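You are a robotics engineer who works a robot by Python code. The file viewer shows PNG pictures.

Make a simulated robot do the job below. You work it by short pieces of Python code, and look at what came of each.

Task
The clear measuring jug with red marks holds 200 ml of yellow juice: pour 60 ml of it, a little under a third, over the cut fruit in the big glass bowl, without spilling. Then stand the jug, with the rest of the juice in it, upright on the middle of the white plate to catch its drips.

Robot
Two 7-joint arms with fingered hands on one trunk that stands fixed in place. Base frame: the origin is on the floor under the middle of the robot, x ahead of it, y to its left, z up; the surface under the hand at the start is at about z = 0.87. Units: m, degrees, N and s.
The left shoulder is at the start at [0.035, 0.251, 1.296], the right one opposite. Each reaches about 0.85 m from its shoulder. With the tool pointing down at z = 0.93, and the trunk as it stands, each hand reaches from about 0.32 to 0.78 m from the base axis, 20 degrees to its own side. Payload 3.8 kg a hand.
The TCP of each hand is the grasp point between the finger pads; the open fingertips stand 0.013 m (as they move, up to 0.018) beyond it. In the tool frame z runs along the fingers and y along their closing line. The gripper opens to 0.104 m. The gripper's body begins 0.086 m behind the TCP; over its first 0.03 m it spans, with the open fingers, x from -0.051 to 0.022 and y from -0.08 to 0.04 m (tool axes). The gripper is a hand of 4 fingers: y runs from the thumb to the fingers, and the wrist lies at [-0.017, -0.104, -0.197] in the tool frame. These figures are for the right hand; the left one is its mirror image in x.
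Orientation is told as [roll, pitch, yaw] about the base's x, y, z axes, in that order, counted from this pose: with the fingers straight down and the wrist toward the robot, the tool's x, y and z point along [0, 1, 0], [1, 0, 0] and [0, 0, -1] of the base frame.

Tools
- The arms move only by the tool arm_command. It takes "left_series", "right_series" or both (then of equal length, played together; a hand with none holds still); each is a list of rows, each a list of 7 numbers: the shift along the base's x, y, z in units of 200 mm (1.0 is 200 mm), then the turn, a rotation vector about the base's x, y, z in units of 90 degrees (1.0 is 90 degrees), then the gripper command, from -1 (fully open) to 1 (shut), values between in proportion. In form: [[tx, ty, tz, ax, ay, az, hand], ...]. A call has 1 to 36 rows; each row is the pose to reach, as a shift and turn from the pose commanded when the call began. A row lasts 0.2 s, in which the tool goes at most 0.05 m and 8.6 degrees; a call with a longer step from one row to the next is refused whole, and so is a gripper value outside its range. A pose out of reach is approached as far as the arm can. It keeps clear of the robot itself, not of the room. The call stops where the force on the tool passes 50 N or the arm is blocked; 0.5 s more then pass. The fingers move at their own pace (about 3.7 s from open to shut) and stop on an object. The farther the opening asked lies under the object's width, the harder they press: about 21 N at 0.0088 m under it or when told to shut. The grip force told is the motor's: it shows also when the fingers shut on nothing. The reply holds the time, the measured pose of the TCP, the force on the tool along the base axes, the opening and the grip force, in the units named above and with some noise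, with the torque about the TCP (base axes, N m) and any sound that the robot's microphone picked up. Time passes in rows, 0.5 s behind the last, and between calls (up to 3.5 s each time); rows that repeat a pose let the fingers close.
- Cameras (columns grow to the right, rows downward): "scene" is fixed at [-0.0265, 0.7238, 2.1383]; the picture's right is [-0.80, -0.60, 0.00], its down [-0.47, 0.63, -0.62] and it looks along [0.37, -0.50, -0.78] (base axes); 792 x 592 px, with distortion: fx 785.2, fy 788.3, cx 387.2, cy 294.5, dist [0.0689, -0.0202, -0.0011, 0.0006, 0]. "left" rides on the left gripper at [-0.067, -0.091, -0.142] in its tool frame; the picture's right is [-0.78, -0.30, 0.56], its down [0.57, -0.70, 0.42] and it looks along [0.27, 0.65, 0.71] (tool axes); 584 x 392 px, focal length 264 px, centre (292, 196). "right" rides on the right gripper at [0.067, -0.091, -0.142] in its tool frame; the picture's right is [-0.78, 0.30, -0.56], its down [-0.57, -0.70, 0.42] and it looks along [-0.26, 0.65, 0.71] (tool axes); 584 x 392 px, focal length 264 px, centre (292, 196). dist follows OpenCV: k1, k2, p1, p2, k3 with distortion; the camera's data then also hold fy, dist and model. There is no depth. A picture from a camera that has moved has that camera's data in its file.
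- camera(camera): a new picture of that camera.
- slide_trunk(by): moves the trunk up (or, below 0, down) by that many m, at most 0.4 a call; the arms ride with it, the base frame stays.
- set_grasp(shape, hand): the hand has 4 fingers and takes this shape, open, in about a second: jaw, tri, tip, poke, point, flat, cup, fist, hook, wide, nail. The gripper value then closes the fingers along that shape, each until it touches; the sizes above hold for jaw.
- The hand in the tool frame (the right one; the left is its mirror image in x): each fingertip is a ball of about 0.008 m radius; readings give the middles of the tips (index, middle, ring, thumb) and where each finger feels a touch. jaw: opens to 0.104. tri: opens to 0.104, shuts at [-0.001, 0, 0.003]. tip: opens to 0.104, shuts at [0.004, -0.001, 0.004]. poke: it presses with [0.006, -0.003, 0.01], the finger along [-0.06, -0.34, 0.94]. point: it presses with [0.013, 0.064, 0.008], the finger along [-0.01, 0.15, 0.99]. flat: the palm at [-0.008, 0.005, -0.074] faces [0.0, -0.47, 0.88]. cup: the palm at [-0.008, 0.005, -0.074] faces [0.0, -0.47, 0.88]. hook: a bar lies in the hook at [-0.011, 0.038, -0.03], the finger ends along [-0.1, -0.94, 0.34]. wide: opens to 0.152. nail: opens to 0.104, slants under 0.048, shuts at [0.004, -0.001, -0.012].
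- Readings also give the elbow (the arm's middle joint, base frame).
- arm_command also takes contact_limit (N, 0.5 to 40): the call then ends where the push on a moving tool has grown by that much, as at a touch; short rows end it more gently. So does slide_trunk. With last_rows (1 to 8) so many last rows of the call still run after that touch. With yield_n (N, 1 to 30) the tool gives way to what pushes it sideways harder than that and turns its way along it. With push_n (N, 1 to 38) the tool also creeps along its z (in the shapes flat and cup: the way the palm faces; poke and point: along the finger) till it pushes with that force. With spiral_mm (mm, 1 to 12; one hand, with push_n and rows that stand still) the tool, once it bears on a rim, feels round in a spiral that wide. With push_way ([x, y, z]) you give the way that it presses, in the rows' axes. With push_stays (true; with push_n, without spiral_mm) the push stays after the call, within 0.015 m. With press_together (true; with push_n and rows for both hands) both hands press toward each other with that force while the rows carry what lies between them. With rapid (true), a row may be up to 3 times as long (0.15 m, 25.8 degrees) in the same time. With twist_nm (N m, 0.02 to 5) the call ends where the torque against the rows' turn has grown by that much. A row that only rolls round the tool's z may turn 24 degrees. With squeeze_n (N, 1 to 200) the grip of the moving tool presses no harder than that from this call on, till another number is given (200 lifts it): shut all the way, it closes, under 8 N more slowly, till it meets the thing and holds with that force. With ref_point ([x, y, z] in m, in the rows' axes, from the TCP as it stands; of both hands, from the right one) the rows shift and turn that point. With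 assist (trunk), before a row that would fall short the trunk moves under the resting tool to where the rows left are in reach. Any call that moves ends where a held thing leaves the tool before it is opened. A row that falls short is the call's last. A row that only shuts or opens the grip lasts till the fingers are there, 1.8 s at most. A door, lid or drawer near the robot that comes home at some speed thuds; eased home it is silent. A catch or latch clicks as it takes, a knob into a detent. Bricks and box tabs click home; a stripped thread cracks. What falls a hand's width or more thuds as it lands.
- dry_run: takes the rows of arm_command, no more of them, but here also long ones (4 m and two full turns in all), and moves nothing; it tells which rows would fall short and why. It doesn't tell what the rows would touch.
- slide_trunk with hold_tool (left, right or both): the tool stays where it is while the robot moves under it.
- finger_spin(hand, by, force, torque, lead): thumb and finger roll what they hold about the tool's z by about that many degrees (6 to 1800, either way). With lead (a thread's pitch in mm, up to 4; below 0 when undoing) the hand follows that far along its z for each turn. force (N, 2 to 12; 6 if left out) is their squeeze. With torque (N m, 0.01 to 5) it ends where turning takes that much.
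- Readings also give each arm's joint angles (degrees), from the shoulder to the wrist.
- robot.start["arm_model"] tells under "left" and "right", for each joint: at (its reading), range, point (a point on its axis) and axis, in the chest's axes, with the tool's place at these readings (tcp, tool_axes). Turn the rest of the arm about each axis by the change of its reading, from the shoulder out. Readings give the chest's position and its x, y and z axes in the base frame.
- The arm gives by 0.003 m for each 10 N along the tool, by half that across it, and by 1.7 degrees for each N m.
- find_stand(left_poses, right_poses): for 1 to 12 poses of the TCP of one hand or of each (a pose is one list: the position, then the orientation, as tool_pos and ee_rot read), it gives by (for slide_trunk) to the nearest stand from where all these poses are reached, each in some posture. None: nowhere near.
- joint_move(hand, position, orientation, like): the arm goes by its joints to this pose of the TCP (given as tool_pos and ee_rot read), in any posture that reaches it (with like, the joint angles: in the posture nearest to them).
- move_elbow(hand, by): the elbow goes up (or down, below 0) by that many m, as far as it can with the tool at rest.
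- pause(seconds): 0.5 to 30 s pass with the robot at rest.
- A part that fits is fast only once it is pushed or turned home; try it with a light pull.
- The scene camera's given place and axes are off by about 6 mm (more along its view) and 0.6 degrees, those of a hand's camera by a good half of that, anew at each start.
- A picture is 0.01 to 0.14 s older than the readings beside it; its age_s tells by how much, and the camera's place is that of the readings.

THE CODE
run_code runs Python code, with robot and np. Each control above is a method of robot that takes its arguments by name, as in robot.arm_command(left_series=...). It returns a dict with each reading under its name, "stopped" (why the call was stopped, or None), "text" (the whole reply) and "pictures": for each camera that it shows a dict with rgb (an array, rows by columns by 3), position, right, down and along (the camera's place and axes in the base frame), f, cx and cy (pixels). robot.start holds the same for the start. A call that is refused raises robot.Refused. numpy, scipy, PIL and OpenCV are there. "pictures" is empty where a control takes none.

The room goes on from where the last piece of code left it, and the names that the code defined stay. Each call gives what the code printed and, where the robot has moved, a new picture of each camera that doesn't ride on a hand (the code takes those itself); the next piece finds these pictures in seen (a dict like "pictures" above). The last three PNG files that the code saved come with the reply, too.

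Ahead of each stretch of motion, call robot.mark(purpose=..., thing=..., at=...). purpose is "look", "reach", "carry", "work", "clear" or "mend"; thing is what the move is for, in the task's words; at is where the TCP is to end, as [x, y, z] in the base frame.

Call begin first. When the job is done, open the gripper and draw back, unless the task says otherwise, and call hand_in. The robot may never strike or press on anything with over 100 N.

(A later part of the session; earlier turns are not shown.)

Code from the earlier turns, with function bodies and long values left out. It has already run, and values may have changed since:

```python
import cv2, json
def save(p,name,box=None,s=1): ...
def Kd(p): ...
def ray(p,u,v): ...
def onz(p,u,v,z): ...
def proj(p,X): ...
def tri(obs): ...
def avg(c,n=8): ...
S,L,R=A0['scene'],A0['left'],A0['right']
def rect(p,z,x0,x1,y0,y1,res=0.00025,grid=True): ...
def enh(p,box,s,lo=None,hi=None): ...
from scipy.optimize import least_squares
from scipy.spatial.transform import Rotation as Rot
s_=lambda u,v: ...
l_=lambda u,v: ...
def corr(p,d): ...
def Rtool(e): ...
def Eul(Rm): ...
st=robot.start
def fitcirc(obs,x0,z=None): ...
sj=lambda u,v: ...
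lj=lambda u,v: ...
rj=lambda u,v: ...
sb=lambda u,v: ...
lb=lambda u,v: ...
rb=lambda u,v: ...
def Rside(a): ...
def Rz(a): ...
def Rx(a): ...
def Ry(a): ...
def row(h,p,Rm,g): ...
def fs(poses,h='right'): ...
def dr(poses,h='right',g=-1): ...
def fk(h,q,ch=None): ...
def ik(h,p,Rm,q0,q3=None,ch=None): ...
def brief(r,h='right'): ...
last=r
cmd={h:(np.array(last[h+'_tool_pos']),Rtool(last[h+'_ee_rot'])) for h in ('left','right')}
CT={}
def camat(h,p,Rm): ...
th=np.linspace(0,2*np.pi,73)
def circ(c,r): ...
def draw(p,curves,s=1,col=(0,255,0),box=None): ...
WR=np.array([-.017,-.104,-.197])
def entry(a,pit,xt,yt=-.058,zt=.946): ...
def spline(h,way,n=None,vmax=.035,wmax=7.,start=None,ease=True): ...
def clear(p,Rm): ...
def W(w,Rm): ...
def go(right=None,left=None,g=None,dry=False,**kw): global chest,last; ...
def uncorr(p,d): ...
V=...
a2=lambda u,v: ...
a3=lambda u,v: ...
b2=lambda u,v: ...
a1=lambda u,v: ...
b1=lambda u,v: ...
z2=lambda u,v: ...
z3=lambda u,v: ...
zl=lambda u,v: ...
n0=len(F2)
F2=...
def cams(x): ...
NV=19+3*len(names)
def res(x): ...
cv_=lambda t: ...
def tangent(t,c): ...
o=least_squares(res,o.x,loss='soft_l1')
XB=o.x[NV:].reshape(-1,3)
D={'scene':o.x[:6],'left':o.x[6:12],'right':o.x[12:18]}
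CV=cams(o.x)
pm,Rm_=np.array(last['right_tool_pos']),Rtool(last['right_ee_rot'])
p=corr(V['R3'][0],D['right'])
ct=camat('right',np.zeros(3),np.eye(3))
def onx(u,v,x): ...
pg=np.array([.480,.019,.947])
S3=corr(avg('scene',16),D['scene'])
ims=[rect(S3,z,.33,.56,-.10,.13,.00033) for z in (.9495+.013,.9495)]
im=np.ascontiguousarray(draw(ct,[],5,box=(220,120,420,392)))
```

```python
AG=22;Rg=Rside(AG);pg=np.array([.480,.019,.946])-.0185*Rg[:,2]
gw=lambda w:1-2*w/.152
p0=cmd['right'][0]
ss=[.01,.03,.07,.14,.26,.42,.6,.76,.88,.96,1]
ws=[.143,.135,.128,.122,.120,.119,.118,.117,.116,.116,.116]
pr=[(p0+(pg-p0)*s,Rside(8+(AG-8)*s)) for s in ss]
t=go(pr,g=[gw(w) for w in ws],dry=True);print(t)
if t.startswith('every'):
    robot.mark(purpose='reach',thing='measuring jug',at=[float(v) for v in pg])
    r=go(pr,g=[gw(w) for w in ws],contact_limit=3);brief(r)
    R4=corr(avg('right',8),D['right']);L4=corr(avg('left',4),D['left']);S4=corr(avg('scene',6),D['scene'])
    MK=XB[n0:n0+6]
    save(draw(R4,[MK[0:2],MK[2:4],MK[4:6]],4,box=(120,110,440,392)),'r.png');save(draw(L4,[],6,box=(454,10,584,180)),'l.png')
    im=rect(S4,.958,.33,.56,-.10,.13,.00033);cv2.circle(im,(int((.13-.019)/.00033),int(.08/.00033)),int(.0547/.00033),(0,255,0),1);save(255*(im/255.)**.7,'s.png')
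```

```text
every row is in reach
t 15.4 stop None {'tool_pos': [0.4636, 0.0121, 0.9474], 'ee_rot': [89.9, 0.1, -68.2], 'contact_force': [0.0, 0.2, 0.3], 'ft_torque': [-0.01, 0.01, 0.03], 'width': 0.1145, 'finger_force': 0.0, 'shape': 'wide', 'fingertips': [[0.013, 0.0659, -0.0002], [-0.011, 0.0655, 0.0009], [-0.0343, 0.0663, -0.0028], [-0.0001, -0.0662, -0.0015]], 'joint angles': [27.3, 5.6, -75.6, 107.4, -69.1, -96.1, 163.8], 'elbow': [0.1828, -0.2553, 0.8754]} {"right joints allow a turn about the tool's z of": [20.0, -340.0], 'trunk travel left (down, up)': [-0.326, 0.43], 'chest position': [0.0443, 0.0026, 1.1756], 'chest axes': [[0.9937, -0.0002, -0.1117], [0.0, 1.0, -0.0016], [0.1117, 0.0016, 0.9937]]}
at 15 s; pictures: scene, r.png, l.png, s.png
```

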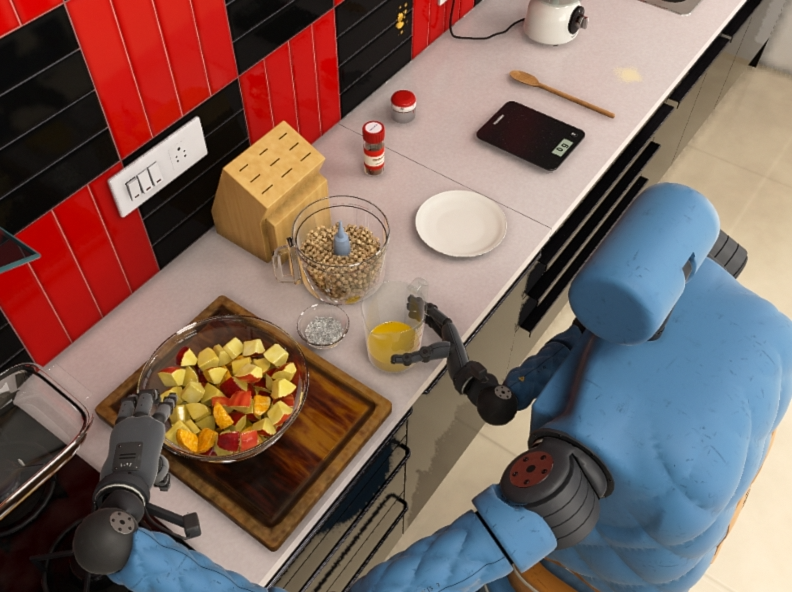

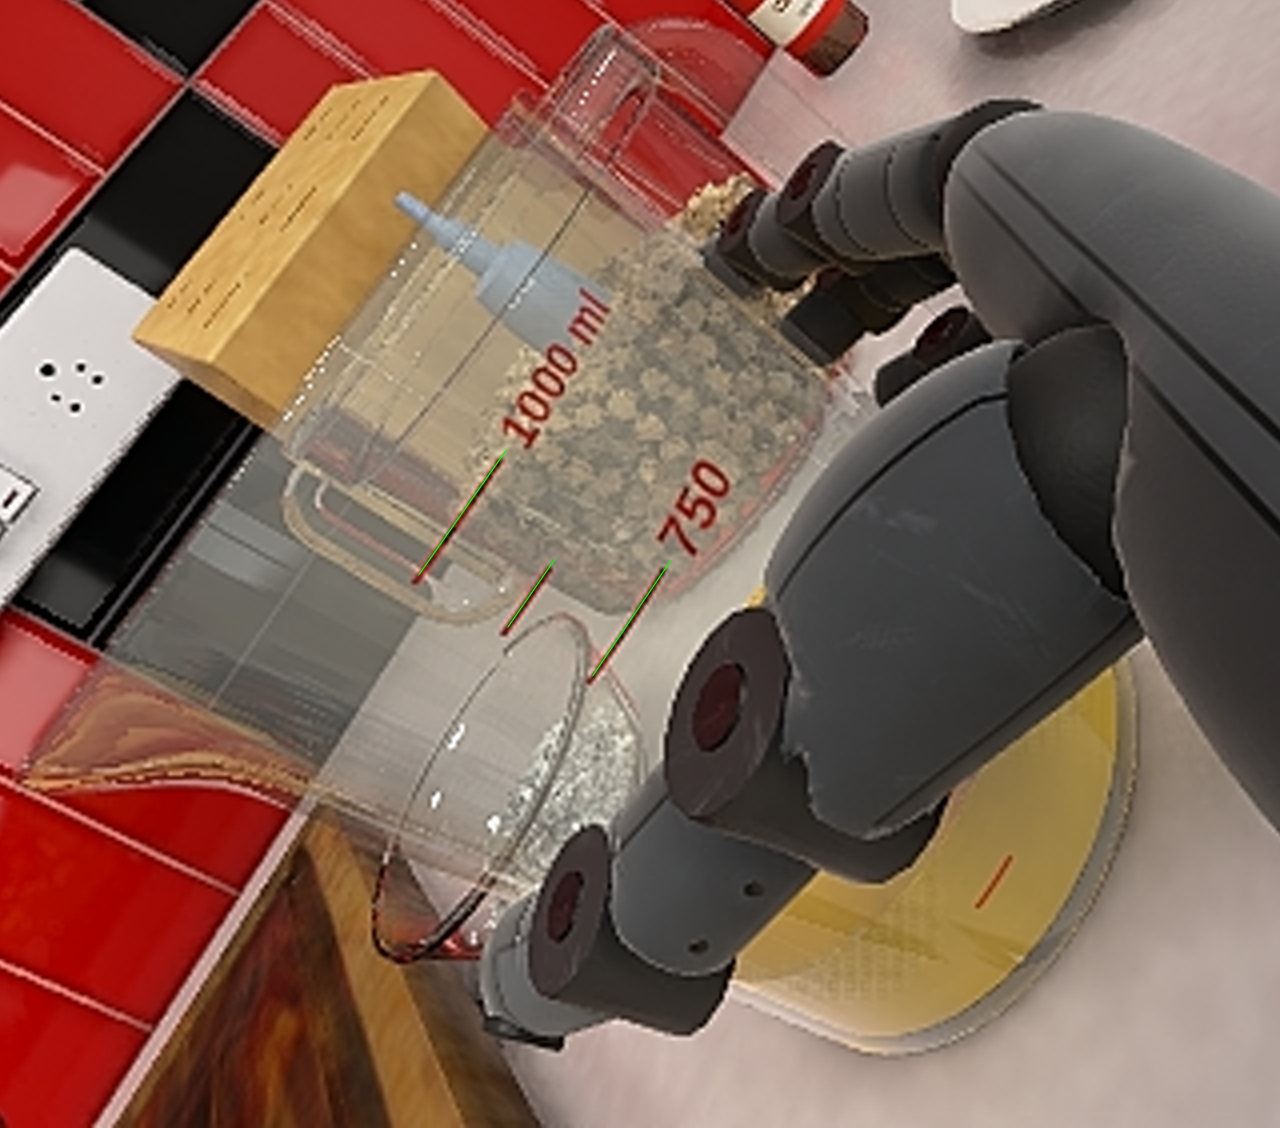

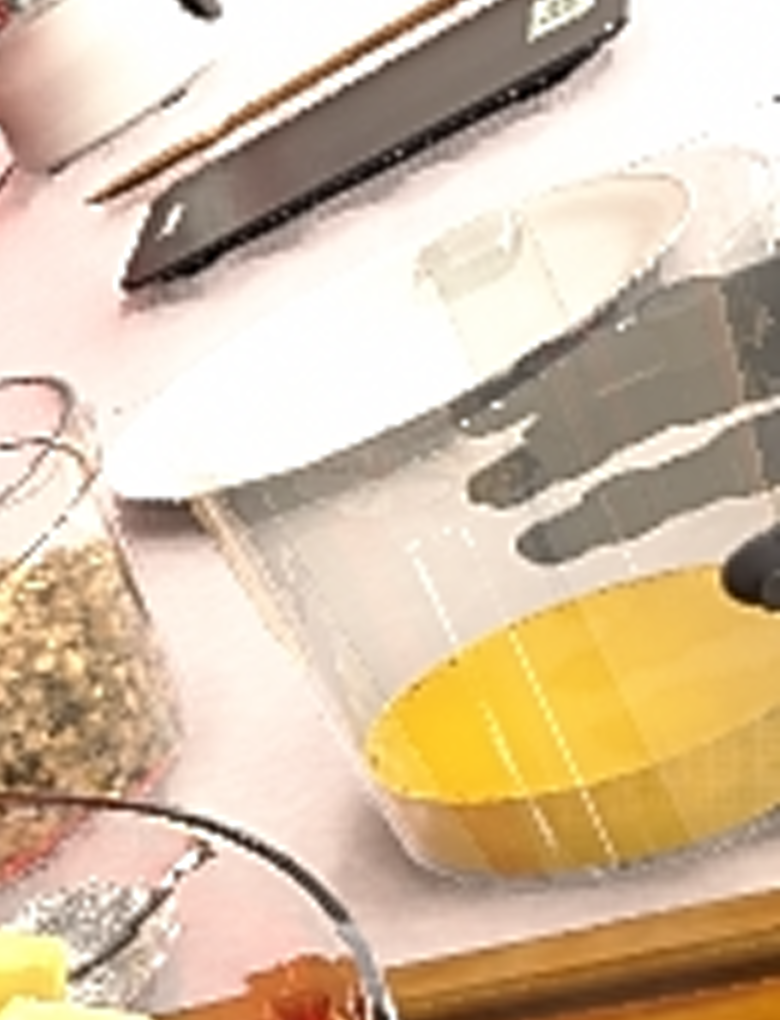

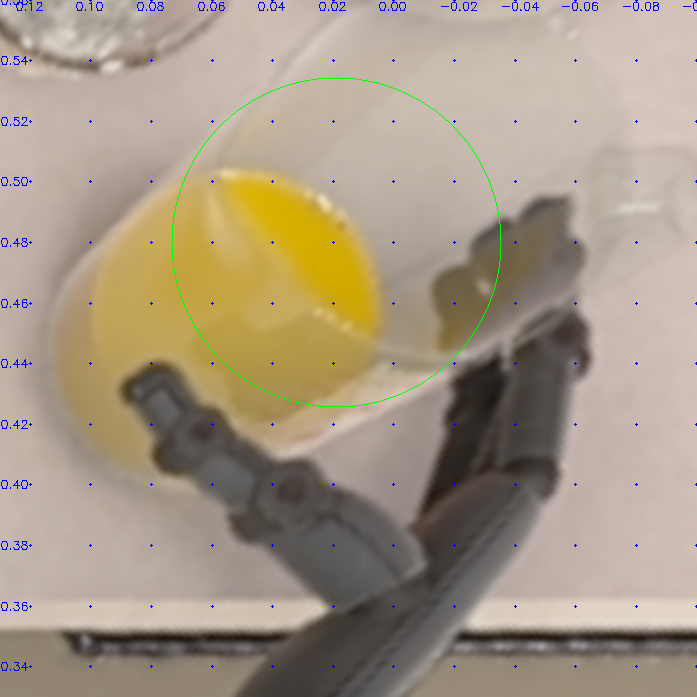

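```python
pose4=(np.array(last['right_tool_pos']),Rtool(last['right_ee_rot']))
pg2=pg+.005*Rg[:,2]
robot.mark(purpose='reach',thing='measuring jug',at=[float(v) for v in pg2])
r=go([(pg+.003*Rg[:,2],Rg),(pg2,Rg),(pg2,Rg)],g=[gw(.116),gw(.116),1.],squeeze_n=20);brief(r)
R5=corr(avg('right',8),D['right']);L5=corr(avg('left',4),D['left']);S5=corr(avg('scene',6),D['scene'])
pose5=(np.array(last['right_tool_pos']),Rtool(last['right_ee_rot']))
save(draw(R5,[MK[0:2],MK[2:4],MK[4:6]],4,box=(120,110,440,392)),'r.png');save(draw(L5,[],6,box=(454,10,584,180)),'l.png')
im=rect(S5,.958,.33,.56,-.10,.13,.00033);cv2.circle(im,(int((.13-.019)/.00033),int(.08/.00033)),int(.0547/.00033),(0,255,0),1);save(255*(im/255.)**.7,'s.png')
```

```text
t 17.5 stop None {'tool_pos': [0.4681, 0.0141, 0.9467], 'ee_rot': [90.0, 0.1, -68.2], 'contact_force': [-0.3, -1.4, 0.6], 'ft_torque': [0.06, -0.07, -0.01], 'width': 0.1024, 'finger_force': 20.1, 'shape': 'wide', 'fingertips': [[0.0118, 0.0598, 0.0019], [-0.0115, 0.0551, 0.0041], [-0.0339, 0.0535, -0.0008], [0.0007, -0.0621, 0.0013]], 'touch': [[0.0118, 0.0478, -0.0091], [-0.0106, 0.0508, 0.0047], [-0.034, 0.0483, 0.0006], [0.0008, -0.0524, -0.0052]], 'joint angles': [27.6, 5.1, -75.2, 106.5, -68.9, -95.7, 164.1], 'elbow': [0.1856, -0.2525, 0.8741]} {"right joints allow a turn about the tool's z of": [30.0, -340.0], 'trunk travel left (down, up)': [-0.326, 0.43], 'chest position': [0.0448, 0.0016, 1.1761], 'chest axes': [[0.9938, -0.0002, -0.1115], [0.0, 1.0, -0.0015], [0.1115, 0.0014, 0.9938]]}
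at 17 s; pictures: scene, r.png, l.png, s.png
```

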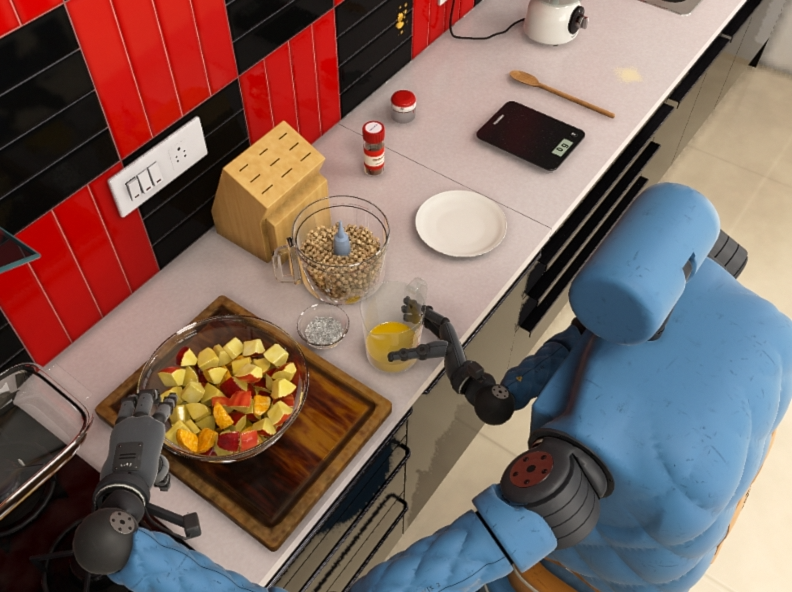

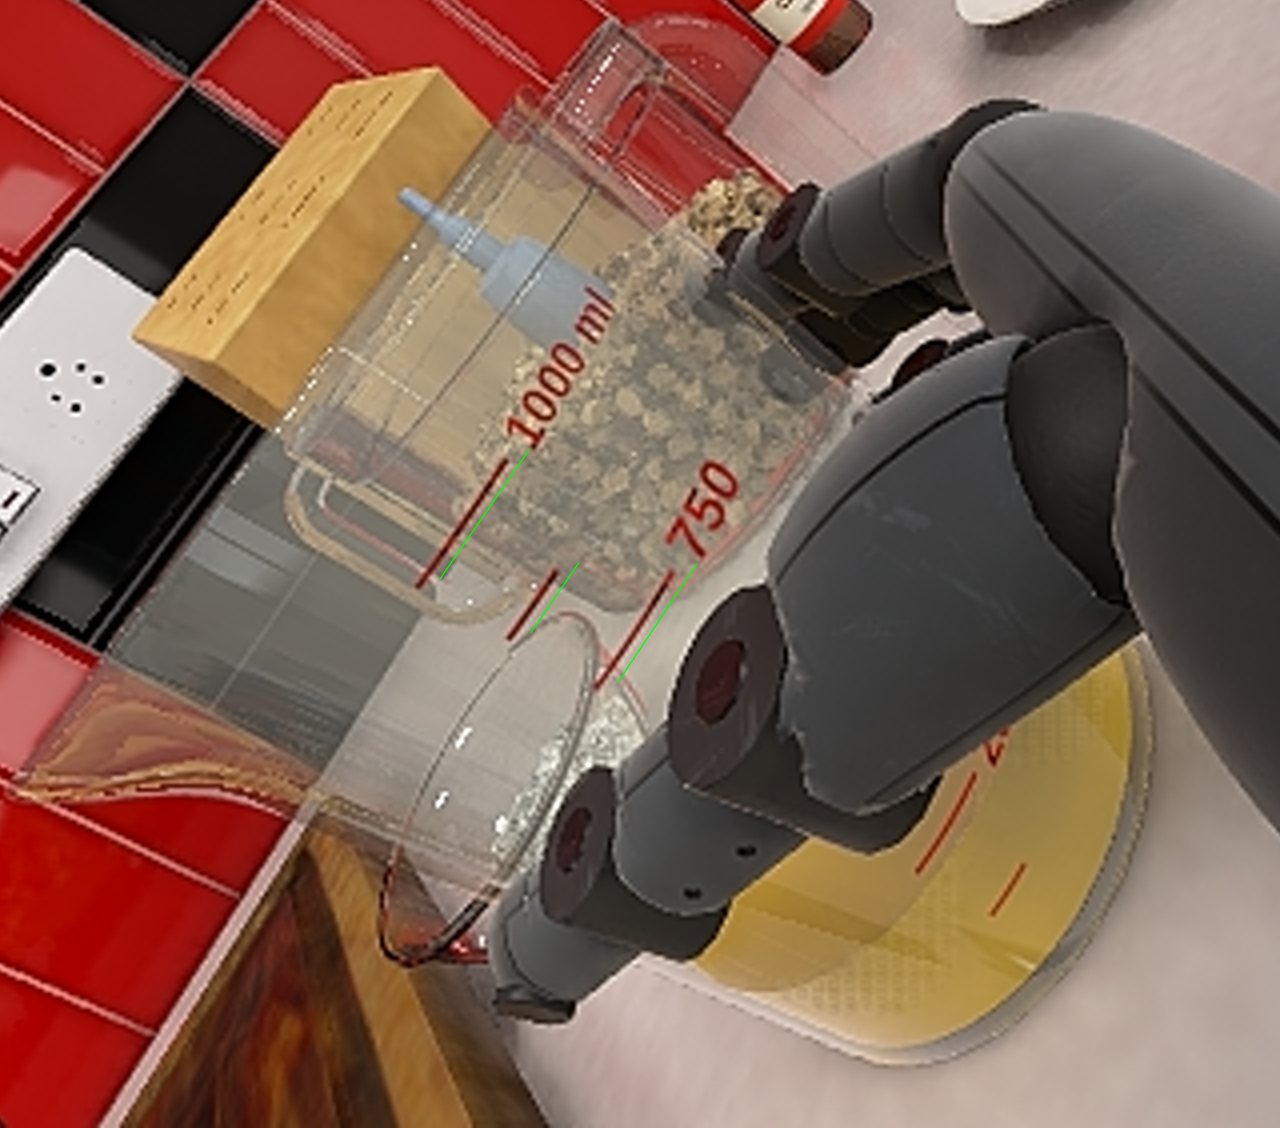

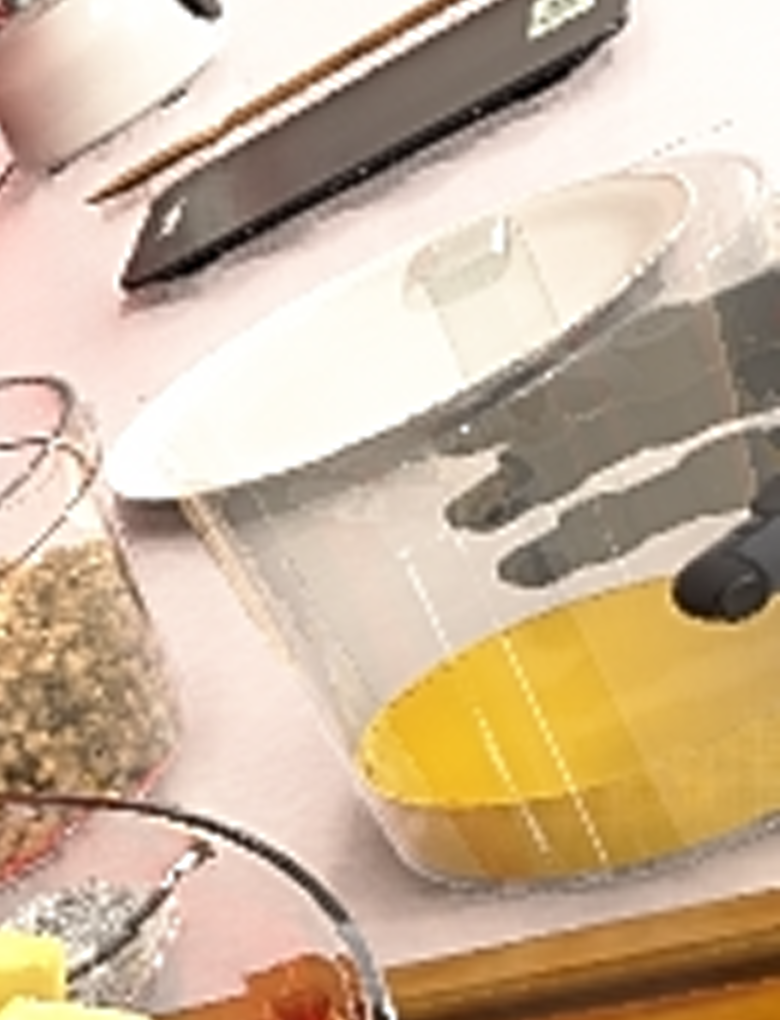

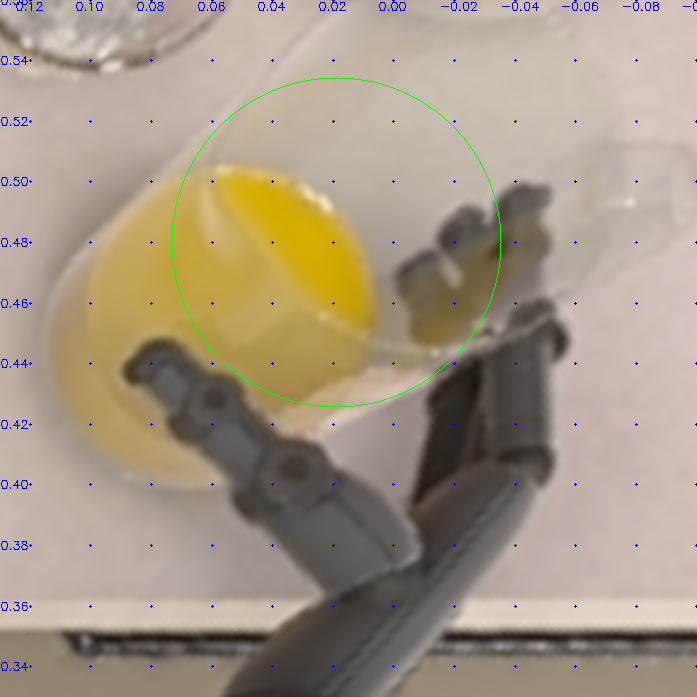

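```python
def redness(p):
    a=np.array(p['rgb'],np.float32)+8
    return np.clip(((a[...,0]-a[...,1])/(a[...,0]+a[...,1])-.12)/.35,0,1)
def shift(pa,pb,box):
    a=redness(pa)[box[1]:box[3],box[0]:box[2]];b=redness(pb)[box[1]:box[3],box[0]:box[2]]
    M=np.eye(2,3,dtype=np.float32)
    try:
        for sg in (3,1):
            c,M=cv2.findTransformECC(cv2.GaussianBlur(a,(0,0),sg),cv2.GaussianBlur(b,(0,0),sg),M,cv2.MOTION_TRANSLATION,(3,100,1e-5),None,1)
        return np.round(M[:,2],2),round(c,2)
    except cv2.error: return None
BX=[(240,186,276,226),(280,218,310,254),(360,320,384,345)]
robot.mark(purpose='carry',thing='measuring jug',at=[float(v) for v in pg2+[0,0,.012]])
r=go([(pg2+[0,0,z],Rg) for z in (.002,.006,.010,.012)]);brief(r)
R6=corr(avg('right',6),D['right']);print([shift(R5,R6,b) for b in BX])
r=robot.pause(seconds=3);last=r;brief(r)
R7=corr(avg('right',8),D['right']);print([shift(R6,R7,b) for b in BX]);pose7=(np.array(last['right_tool_pos']),Rtool(last['right_ee_rot']))
L7=corr(avg('left',4),D['left'])
save(draw(R7,[],4,box=(120,110,440,392)),'r.png');save(draw(L7,[],6,box=(454,10,584,180)),'l.png')
```

```text
t 18.6 stop None {'tool_pos': [0.4685, 0.0151, 0.9584], 'ee_rot': [89.8, -0.1, -68.2], 'contact_force': [0.4, -1.0, -3.5], 'ft_torque': [-0.03, 0.08, -0.02], 'width': 0.102, 'finger_force': 19.9, 'shape': 'wide', 'fingertips': [[0.0126, 0.0585, 0.0039], [-0.0115, 0.0551, 0.0041], [-0.0339, 0.0535, -0.0008], [-0.0016, -0.062, -0.0003]], 'touch': [[0.0114, 0.0504, -0.0024], [-0.0108, 0.05, 0.0052], [-0.0341, 0.0492, 0.0009], [0.0001, -0.0544, -0.0066]], 'joint angles': [28.0, 4.8, -74.6, 108.3, -68.5, -95.9, 161.6], 'elbow': [0.1884, -0.2469, 0.8779]} {"right joints allow a turn about the tool's z of": [30.0, -350.0], 'trunk travel left (down, up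)': [-0.326, 0.43], 'chest position': [0.0453, 0.002, 1.176], 'chest axes': [[0.9937, -0.0002, -0.1119], [0.0, 1.0, -0.0018], [0.1119, 0.0017, 0.9937]]}
[None, (array([-4.97, -1.23], dtype=float32), 0.99), (array([ 4.59, -3.07], dtype=float32), 0.98)]
t 21.6 stop None {'tool_pos': [0.4684, 0.0151, 0.9583], 'ee_rot': [89.9, 0.0, -68.1], 'contact_force': [0.2, 1.4, -3.7], 'mean force': [0.01, -0.18, -3.62], 'ft_torque': [0.02, 0.07, 0.0], 'width': 0.1019, 'finger_force': 19.7, 'shape': 'wide', 'fingertips': [[0.0126, 0.0585, 0.0039], [-0.0115, 0.0551, 0.0041], [-0.0339, 0.0535, -0.0008], [-0.0004, -0.0623, 0.0016]], 'touch': [[0.0123, 0.0458, -0.0081], [-0.0114, 0.0503, 0.0049], [-0.034, 0.0481, 0.0007], [0.0017, -0.0539, -0.0024]], 'joint angles': [28.0, 4.8, -74.6, 108.2, -68.6, -95.9, 161.7], 'elbow': [0.1884, -0.2469, 0.8779]} {'trunk travel left (down, up)': [-0.326, 0.43], 'chest position': [0.0452, 0.002, 1.176], 'chest axes': [[0.9937, -0.0002, -0.1119], [0.0, 1.0, -0.0017], [0.1119, 0.0017, 0.9937]]}
[(array([-1.57, -1.74], dtype=float32), 0.99), (array([-1.7 , -1.38], dtype=float32), 0.99), (array([-1.24,  0.31], dtype=float32), 1.0)]
at 22 s; pictures: scene, r.png, l.png
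```

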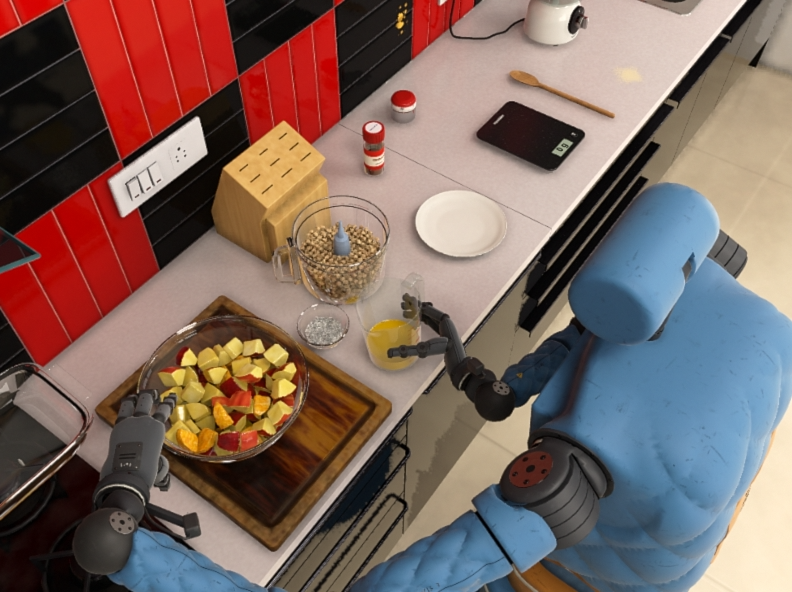

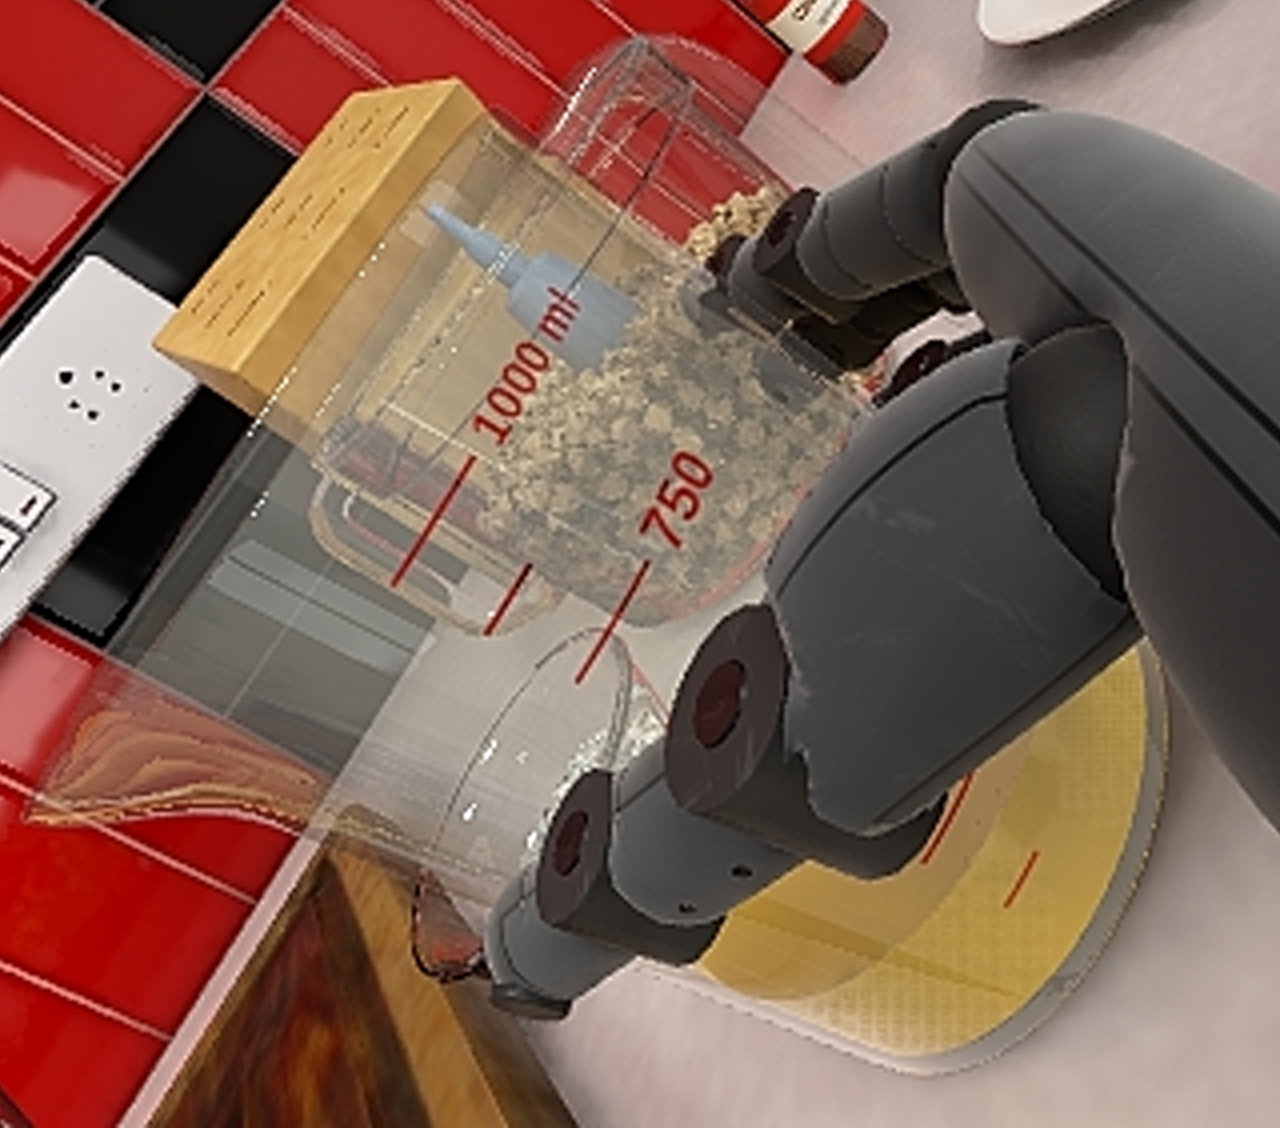

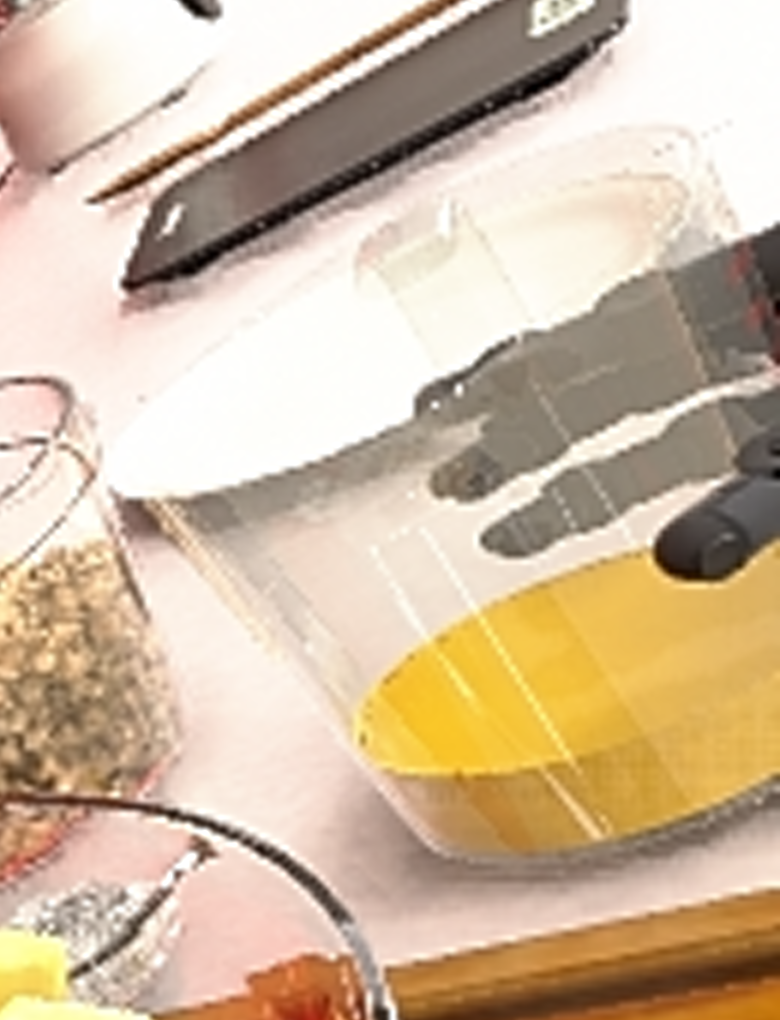

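```python
from scipy.ndimage import map_coordinates,gaussian_filter
J=np.array([.480,.0195,.870])
ro=lambda z:.0496+.06*z
def oncone(p,u,v,Jp=J,Q=np.eye(3),rf=ro,far=False):
    o_,r_=ray(p,u,v);o_=Q.T@(o_-Jp);r_=Q.T@r_
    k=rf(1)-rf(0);a=r_[:2]@r_[:2]-(k*r_[2])**2;b=2*(o_[:2]@r_[:2]-k*r_[2]*rf(o_[2]));c=o_[:2]@o_[:2]-rf(o_[2])**2
    d=b*b-4*a*c
    if d<0: return np.full(3,np.nan)
    return o_+r_*(-b+(1 if far else -1)*np.sqrt(d))/(2*a)
for nm,t in (('1000',z2(590,470)),('875',z2(650,545)),('750',z2(727,555)),('625',z2(787,627)),('500',z2(862,640)),('375',z2(922,708)),('250',z2(998,710)),('125',z3(982,807))): print(nm,oncone(*cv_(t)))
print('125',oncone(R4,120+995/4,110+882/4),oncone(R4,120+458/4,110+518/4),oncone(R4,120+628/4,110+625/4))
def mk(p):
    a=np.array(p['rgb'],np.float32)+5
    return np.clip((.68-a[...,1]/a[...,0])/.35,0,1)
m4=mk(R4)
msk=np.zeros(m4.shape,np.uint8)
for a,b,w in (((505,455),(413,582),8),((552,565),(503,633),8),((667,567),(588,684),8),((518,440),(597,298),14),((674,550),(716,470),14),((1012,857),(977,908),8)):
    cv2.line(msk,(int(120+a[0]/4),int(110+a[1]/4)),(int(120+b[0]/4),int(110+b[1]/4)),1,w)
vv,uu=np.nonzero(msk)
TP=np.array([oncone(R4,u+.5,v+.5) for u,v in zip(uu,vv)]);ok=~np.isnan(TP[:,0]);TP=TP[ok];uu=uu[ok];vv=vv[ok]
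TV={sg:gaussian_filter(m4*msk,sg)[vv,uu] for sg in (4,2,1)}
def toolcam(p):
    q=camat('right',np.zeros(3),np.eye(3));q['rgb']=p['rgb'];return q
def fproj(p,X):
    c=(X-p['position'])@np.array([p['right'],p['down'],p['along']]).T
    return c[...,:2]/c[...,2:]*p['f']+[p['cx'],p['cy']]
G4=(pose4[1].T@(J-pose4[0]),pose4[1].T)
def track(p,G0,sgs=(4,2,1)):
    q=toolcam(p);m=mk(p);x=np.zeros(6);c0=np.array([0,0,.075])
    def G(x):
        Q=G0[1]@cv2.Rodrigues(x[3:]*.01)[0];return G0[0]+G0[1]@(c0+x[:3]*.001)-Q@c0,Q
    for sg in sgs:
        mm=gaussian_filter(m,sg)
        def rs(x):
            t,Q=G(x);uv=fproj(q,t+TP@Q.T)-.5
            return np.r_[(map_coordinates(mm,[uv[:,1],uv[:,0]],order=1)-TV[sg])*np.where(TP[:,2]<.04,2,1),x*(.03 if sg==1 else .08)]
        o=least_squares(rs,x,loss='soft_l1',f_scale=.2);x=o.x
    return G(x),o.cost
def show(G):
    return np.round(G4[1].T@(G[0]+G[1]@[0,0,.075]-G4[0]-G4[1]@[0,0,.075])*1000,2),np.round(np.degrees(Rot.from_matrix(G4[1].T@G[1]).as_rotvec()),2)
G=G4
for nm,p in (('4',R4),('5',R5),('6',R6),('7',R7)):
    G,c=track(p,G);G,c=track(p,G,(1,));print(nm,show(G),c)
    if nm=='5': G5=G
G7=G
for i in range(2):
    r=robot.pause(seconds=3);last=r;print(r['right_mean force'],r['right_touch'],r['right_finger_force'],r['right_width'])
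    p=corr(avg('right',6),D['right']);G,c=track(p,G);print(show(G),c,[shift(R7,p,b) for b in BX])
R8=p;G8=G;pose8=(np.array(last['right_tool_pos']),Rtool(last['right_ee_rot']))
JUG=[circ([0,0,0.002],ro(0)),circ([0,0,.143],ro(.143)),np.array([[0,-.059,.138],[0,-.1,.135],[0,-.1,.04]]),np.array([[-.02,.055,.143],[0,.0715,.143],[.02,.055,.143]])]
save(draw(toolcam(p),[G[0]+c@G[1].T for c in JUG],4,box=(110,105,430,392)),'r.png')
```

```text
1000 [-0.0556  0.0118  0.1198]
875 [-0.0538  0.0154  0.1068]
750 [-0.054   0.0115  0.0938]
625 [-0.0523  0.015   0.0799]
500 [-0.0523  0.0113  0.0657]
375 [-0.0506  0.0145  0.051 ]
250 [-0.0509  0.0093  0.0354]
125 [-0.0488  0.014   0.0188]
125 [-0.0486  0.0147  0.0192] [-0.0554  0.0127  0.1198] [-0.0538  0.0124  0.0933]
4 (array([-0.01, -1.5 ,  1.14]), array([0.26, 0.07, 0.1 ])) 0.005680093271017333
5 (array([-2.97, -1.34,  1.06]), array([0.17, 0.13, 0.1 ])) 0.6018885026713588
6 (array([-2.61, -1.35,  3.35]), array([-2.78,  0.25,  0.15])) 2.5770187990632603
7 (array([-2.55, -1.45,  4.4 ]), array([-2.54,  0.4 ,  0.14])) 2.752737664763037
[0.15, 0.03, -3.62] [[0.0119, 0.0509, -0.0022], [-0.0116, 0.0509, 0.005], [-0.0345, 0.0496, 0.001], [0.0017, -0.0538, -0.0025]] 20.4 0.102
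(array([-2.36, -1.6 ,  4.61]), array([-2.52,  0.41,  0.19])) 2.882420531716318 [(array([-0.34, -0.39], dtype=float32), 0.99), (array([-0.36, -0.7 ], dtype=float32), 0.99), (array([-0.01, -1.27], dtype=float32), 1.0)]
[-0.17, 0.02, -3.5] [[0.0118, 0.0512, -0.0011], [-0.0105, 0.0511, 0.0052], [-0.0337, 0.0488, 0.0023], [-0.0004, -0.0524, -0.0028]] 19.8 0.102
(array([-2.04, -1.58,  4.71]), array([-2.66,  0.4 ,  0.21])) 3.4886034840376228 [(array([-0.92, -0.17], dtype=float32), 0.99), (array([-0.94, -0.97], dtype=float32), 1.0), (array([ 0.27, -2.43], dtype=float32), 1.0)]
at 28 s; pictures: scene, r.png
```

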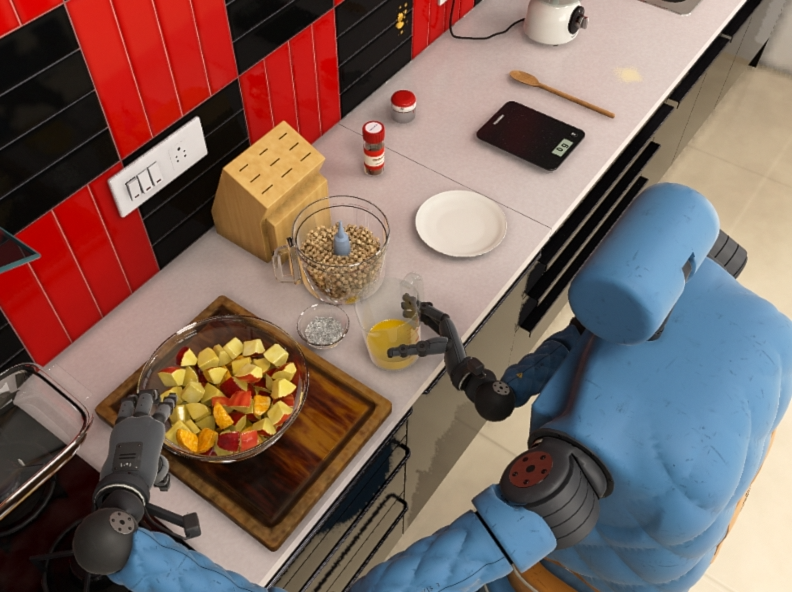

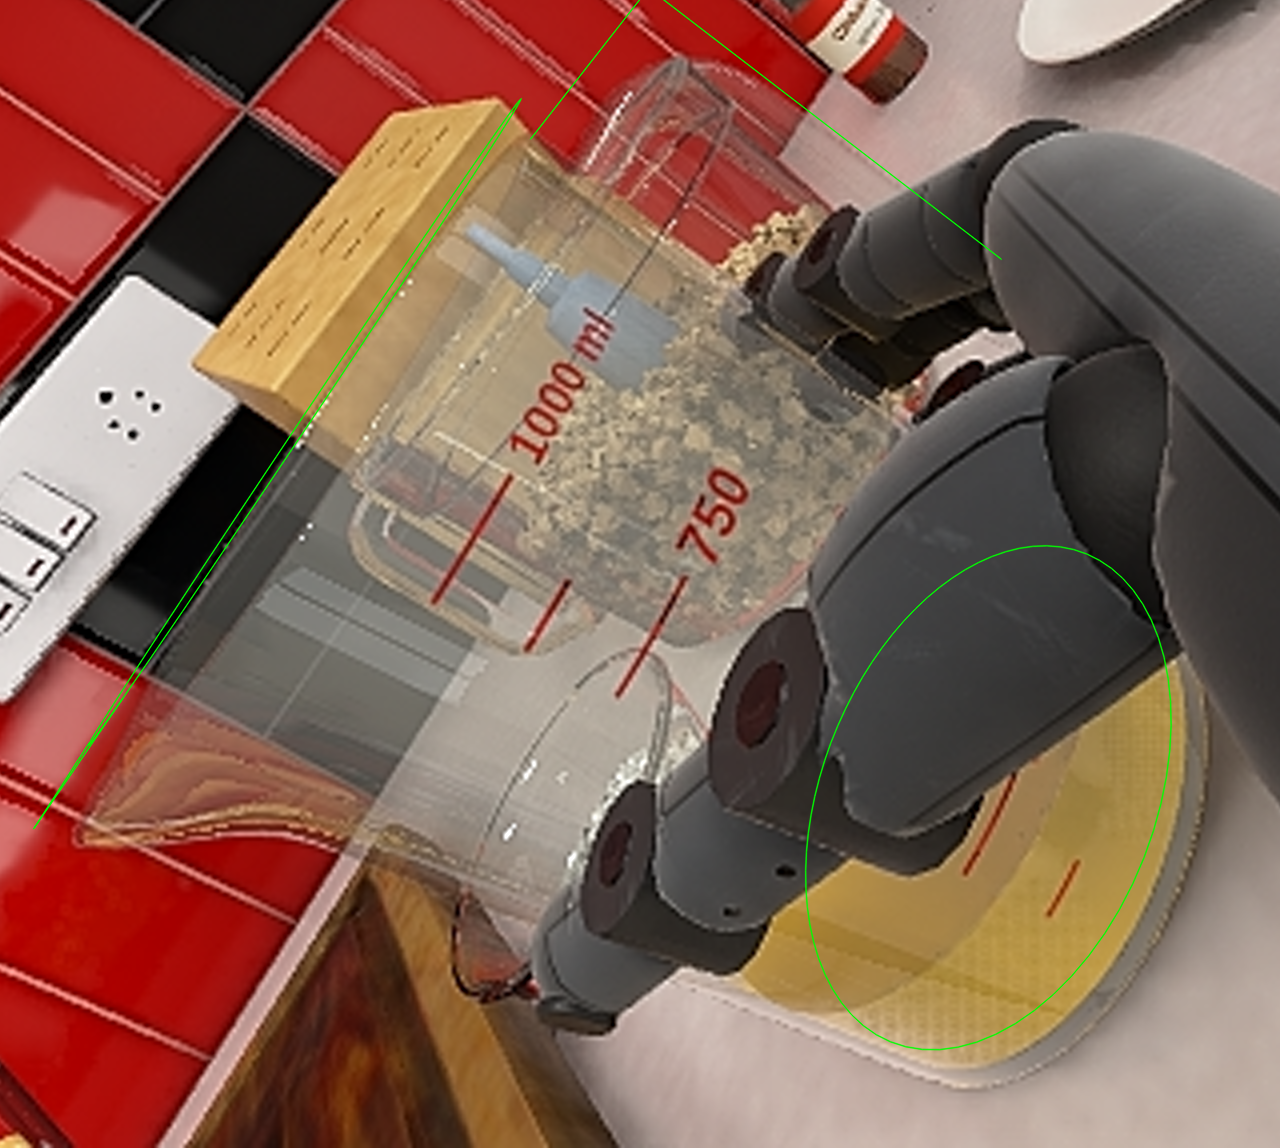

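```python
def Mc(p): return np.array([p['right'],p['down'],p['along']]).T
for p,ps in ((R4,pose4),(R5,pose5),(R7,pose7),(R8,pose8)):
    print(ps[1].T@(p['position']-ps[0]),np.degrees(Rot.from_matrix(ps[1].T@Mc(p)@CT['right'][1].T).as_rotvec()))
CT['right']=(pose8[1].T@(R8['position']-pose8[0]),pose8[1].T@Mc(R8))
def toolpose(p):
    Rm=Mc(p)@CT['right'][1].T;return p['position']-Rm@CT['right'][0],Rm
t4=toolpose(R4);G4=(t4[1].T@(J-t4[0]),t4[1].T)
def yel(p):
    a=np.array(p['rgb'],np.float32)+5
    return (np.minimum(a[...,0],a[...,1]*1.15)-a[...,2])/a[...,0]
def edge(F,uv,nrm,w=5):
    s=np.arange(-w,w+.01,.25);P_=uv[:,None]+s[None,:,None]*nrm[:,None]-.5
    v=map_coordinates(F,[P_[...,1],P_[...,0]],order=1,mode='nearest')
    g=-np.gradient(gaussian_filter(v,(0,2)),axis=1)*4;i=g.argmax(1)
    wt=np.clip(g-.5*g.max(1,keepdims=True),0,None)*(np.abs(s[None]-s[i][:,None])<2)
    d=(wt*s).sum(1)/np.maximum(wt.sum(1),1e-9)
    return uv+d[:,None]*nrm,g.max(1)
def normals(uv,inside):
    t=np.gradient(uv,axis=0);n=np.stack([t[:,1],-t[:,0]],1);n/=np.linalg.norm(n,axis=1,keepdims=True)
    return n*np.sign(((uv-inside)*n).sum(1).mean())
ri=lambda z:.0480+.06*z
ph=np.radians(np.linspace(128,205,24));FL=np.stack([ri(.003)*np.cos(ph),ri(.003)*np.sin(ph),.003+0*ph],1)
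q=toolcam(R4);uv=fproj(q,G4[0]+FL@G4[1].T);n=normals(uv,fproj(q,G4[0]))
E4,gs=edge(yel(R4),uv,n,8);print(np.round(((E4-uv)*n).sum(1),1),np.round(gs,2))
FL=np.array([onz(R4,u,v,.873)-J for u,v in E4]);print(np.linalg.norm(FL[:,:2],axis=1))
def track(p,G0,sgs=(4,2,1),floor=True,pr=.004):
    q=toolcam(p);m=mk(p);Y=yel(p);x=np.zeros(6);c0=np.array([0,0,.075])
    def G(x):
        Q=G0[1]@cv2.Rodrigues(x[3:]*.01)[0];return G0[0]+G0[1]@(c0+x[:3]*.001)-Q@c0,Q
    for sg in list(sgs)+[1]:
        mm=gaussian_filter(m,sg)
        t,Q=G(x);uv=fproj(q,t+FL@Q.T);n=normals(uv,fproj(q,t));E,gs=edge(Y,uv,n,3+2*sg);w=(gs>.06)*float(floor)
        def rs(x):
            t,Q=G(x);uv=fproj(q,t+TP@Q.T)-.5
            return np.r_[(map_coordinates(mm,[uv[:,1],uv[:,0]],order=1)-TV[sg])*np.where(TP[:,2]<.04,2,1)*sg,.3*w*((fproj(q,t+FL@Q.T)-E)*n).sum(1),x*(pr if sg==1 else max(pr,.02))]
        o=least_squares(rs,x,loss='soft_l1',f_scale=.3,diff_step=None);x=o.x
    return G(x),o.cost
G=G4;Gs={}
for nm,p in (('4',R4),('5',R5),('6',R6),('7',R7),('8',R8)):
    G,c=track(p,G);print(nm,show(G),c);Gs[nm]=G
G8=G
save(draw(toolcam(p),[G[0]+c@G[1].T for c in JUG+[FL]],4,box=(110,105,430,392)),'r.png')
tp8=toolpose(R8);L8=corr(avg('left',4),D['left'])
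save(draw(L8,[tp8[0]+(G[0]+c@G[1].T)@tp8[1].T for c in JUG],6,box=(454,10,584,180)),'l.png')
```

```text
[ 0.0667 -0.0934 -0.144 ] [ 0.0422 -0.0662 -0.2375]
[ 0.0687 -0.0921 -0.144 ] [-0.032   0.0415 -0.1381]
[ 0.0682 -0.0911 -0.1442] [-0.0328 -0.143  -0.0909]
[ 0.0682 -0.0911 -0.1442] [-0.0314 -0.149  -0.0807]
[ 0.2  0.2  0.1  0.1  0.4  0.4  0.2  0.5  0.3  0.2  0.1  0.2 -0.1 -0.2
 -0.1  0.2 -0.1  0.2  0.2 -0.2  0.2  0.2 -0.3 -0.6] [0.1  0.1  0.09 0.1  0.12 0.11 0.1  0.15 0.15 0.12 0.12 0.12 0.11 0.11
 0.11 0.12 0.1  0.12 0.14 0.09 0.06 0.1  0.09 0.08]
[0.0483 0.0483 0.0482 0.0482 0.0484 0.0485 0.0483 0.0485 0.0484 0.0483
 0.0483 0.0483 0.0481 0.0481 0.0481 0.0483 0.0481 0.0483 0.0484 0.048
 0.0483 0.0483 0.0479 0.0477]
4 (array([ 0., -0., -0.]), array([-0., -0.,  0.])) 0.0007799055105763486
5 (array([-3.03,  0.21, -0.08]), array([-0.05,  0.09,  0.01])) 0.7201977103155391
6 (array([-4.09,  0.45, -0.66]), array([-2.55,  3.15,  0.16])) 2.320787426466101
7 (array([-3.87,  0.49, -0.31]), array([-2.12,  3.89,  0.31])) 2.2784850975381534
8 (array([-3.63,  0.51, -0.02]), array([-2.21,  3.96,  0.45])) 4.511315356792966
at 28 s; pictures: r.png, l.png
```

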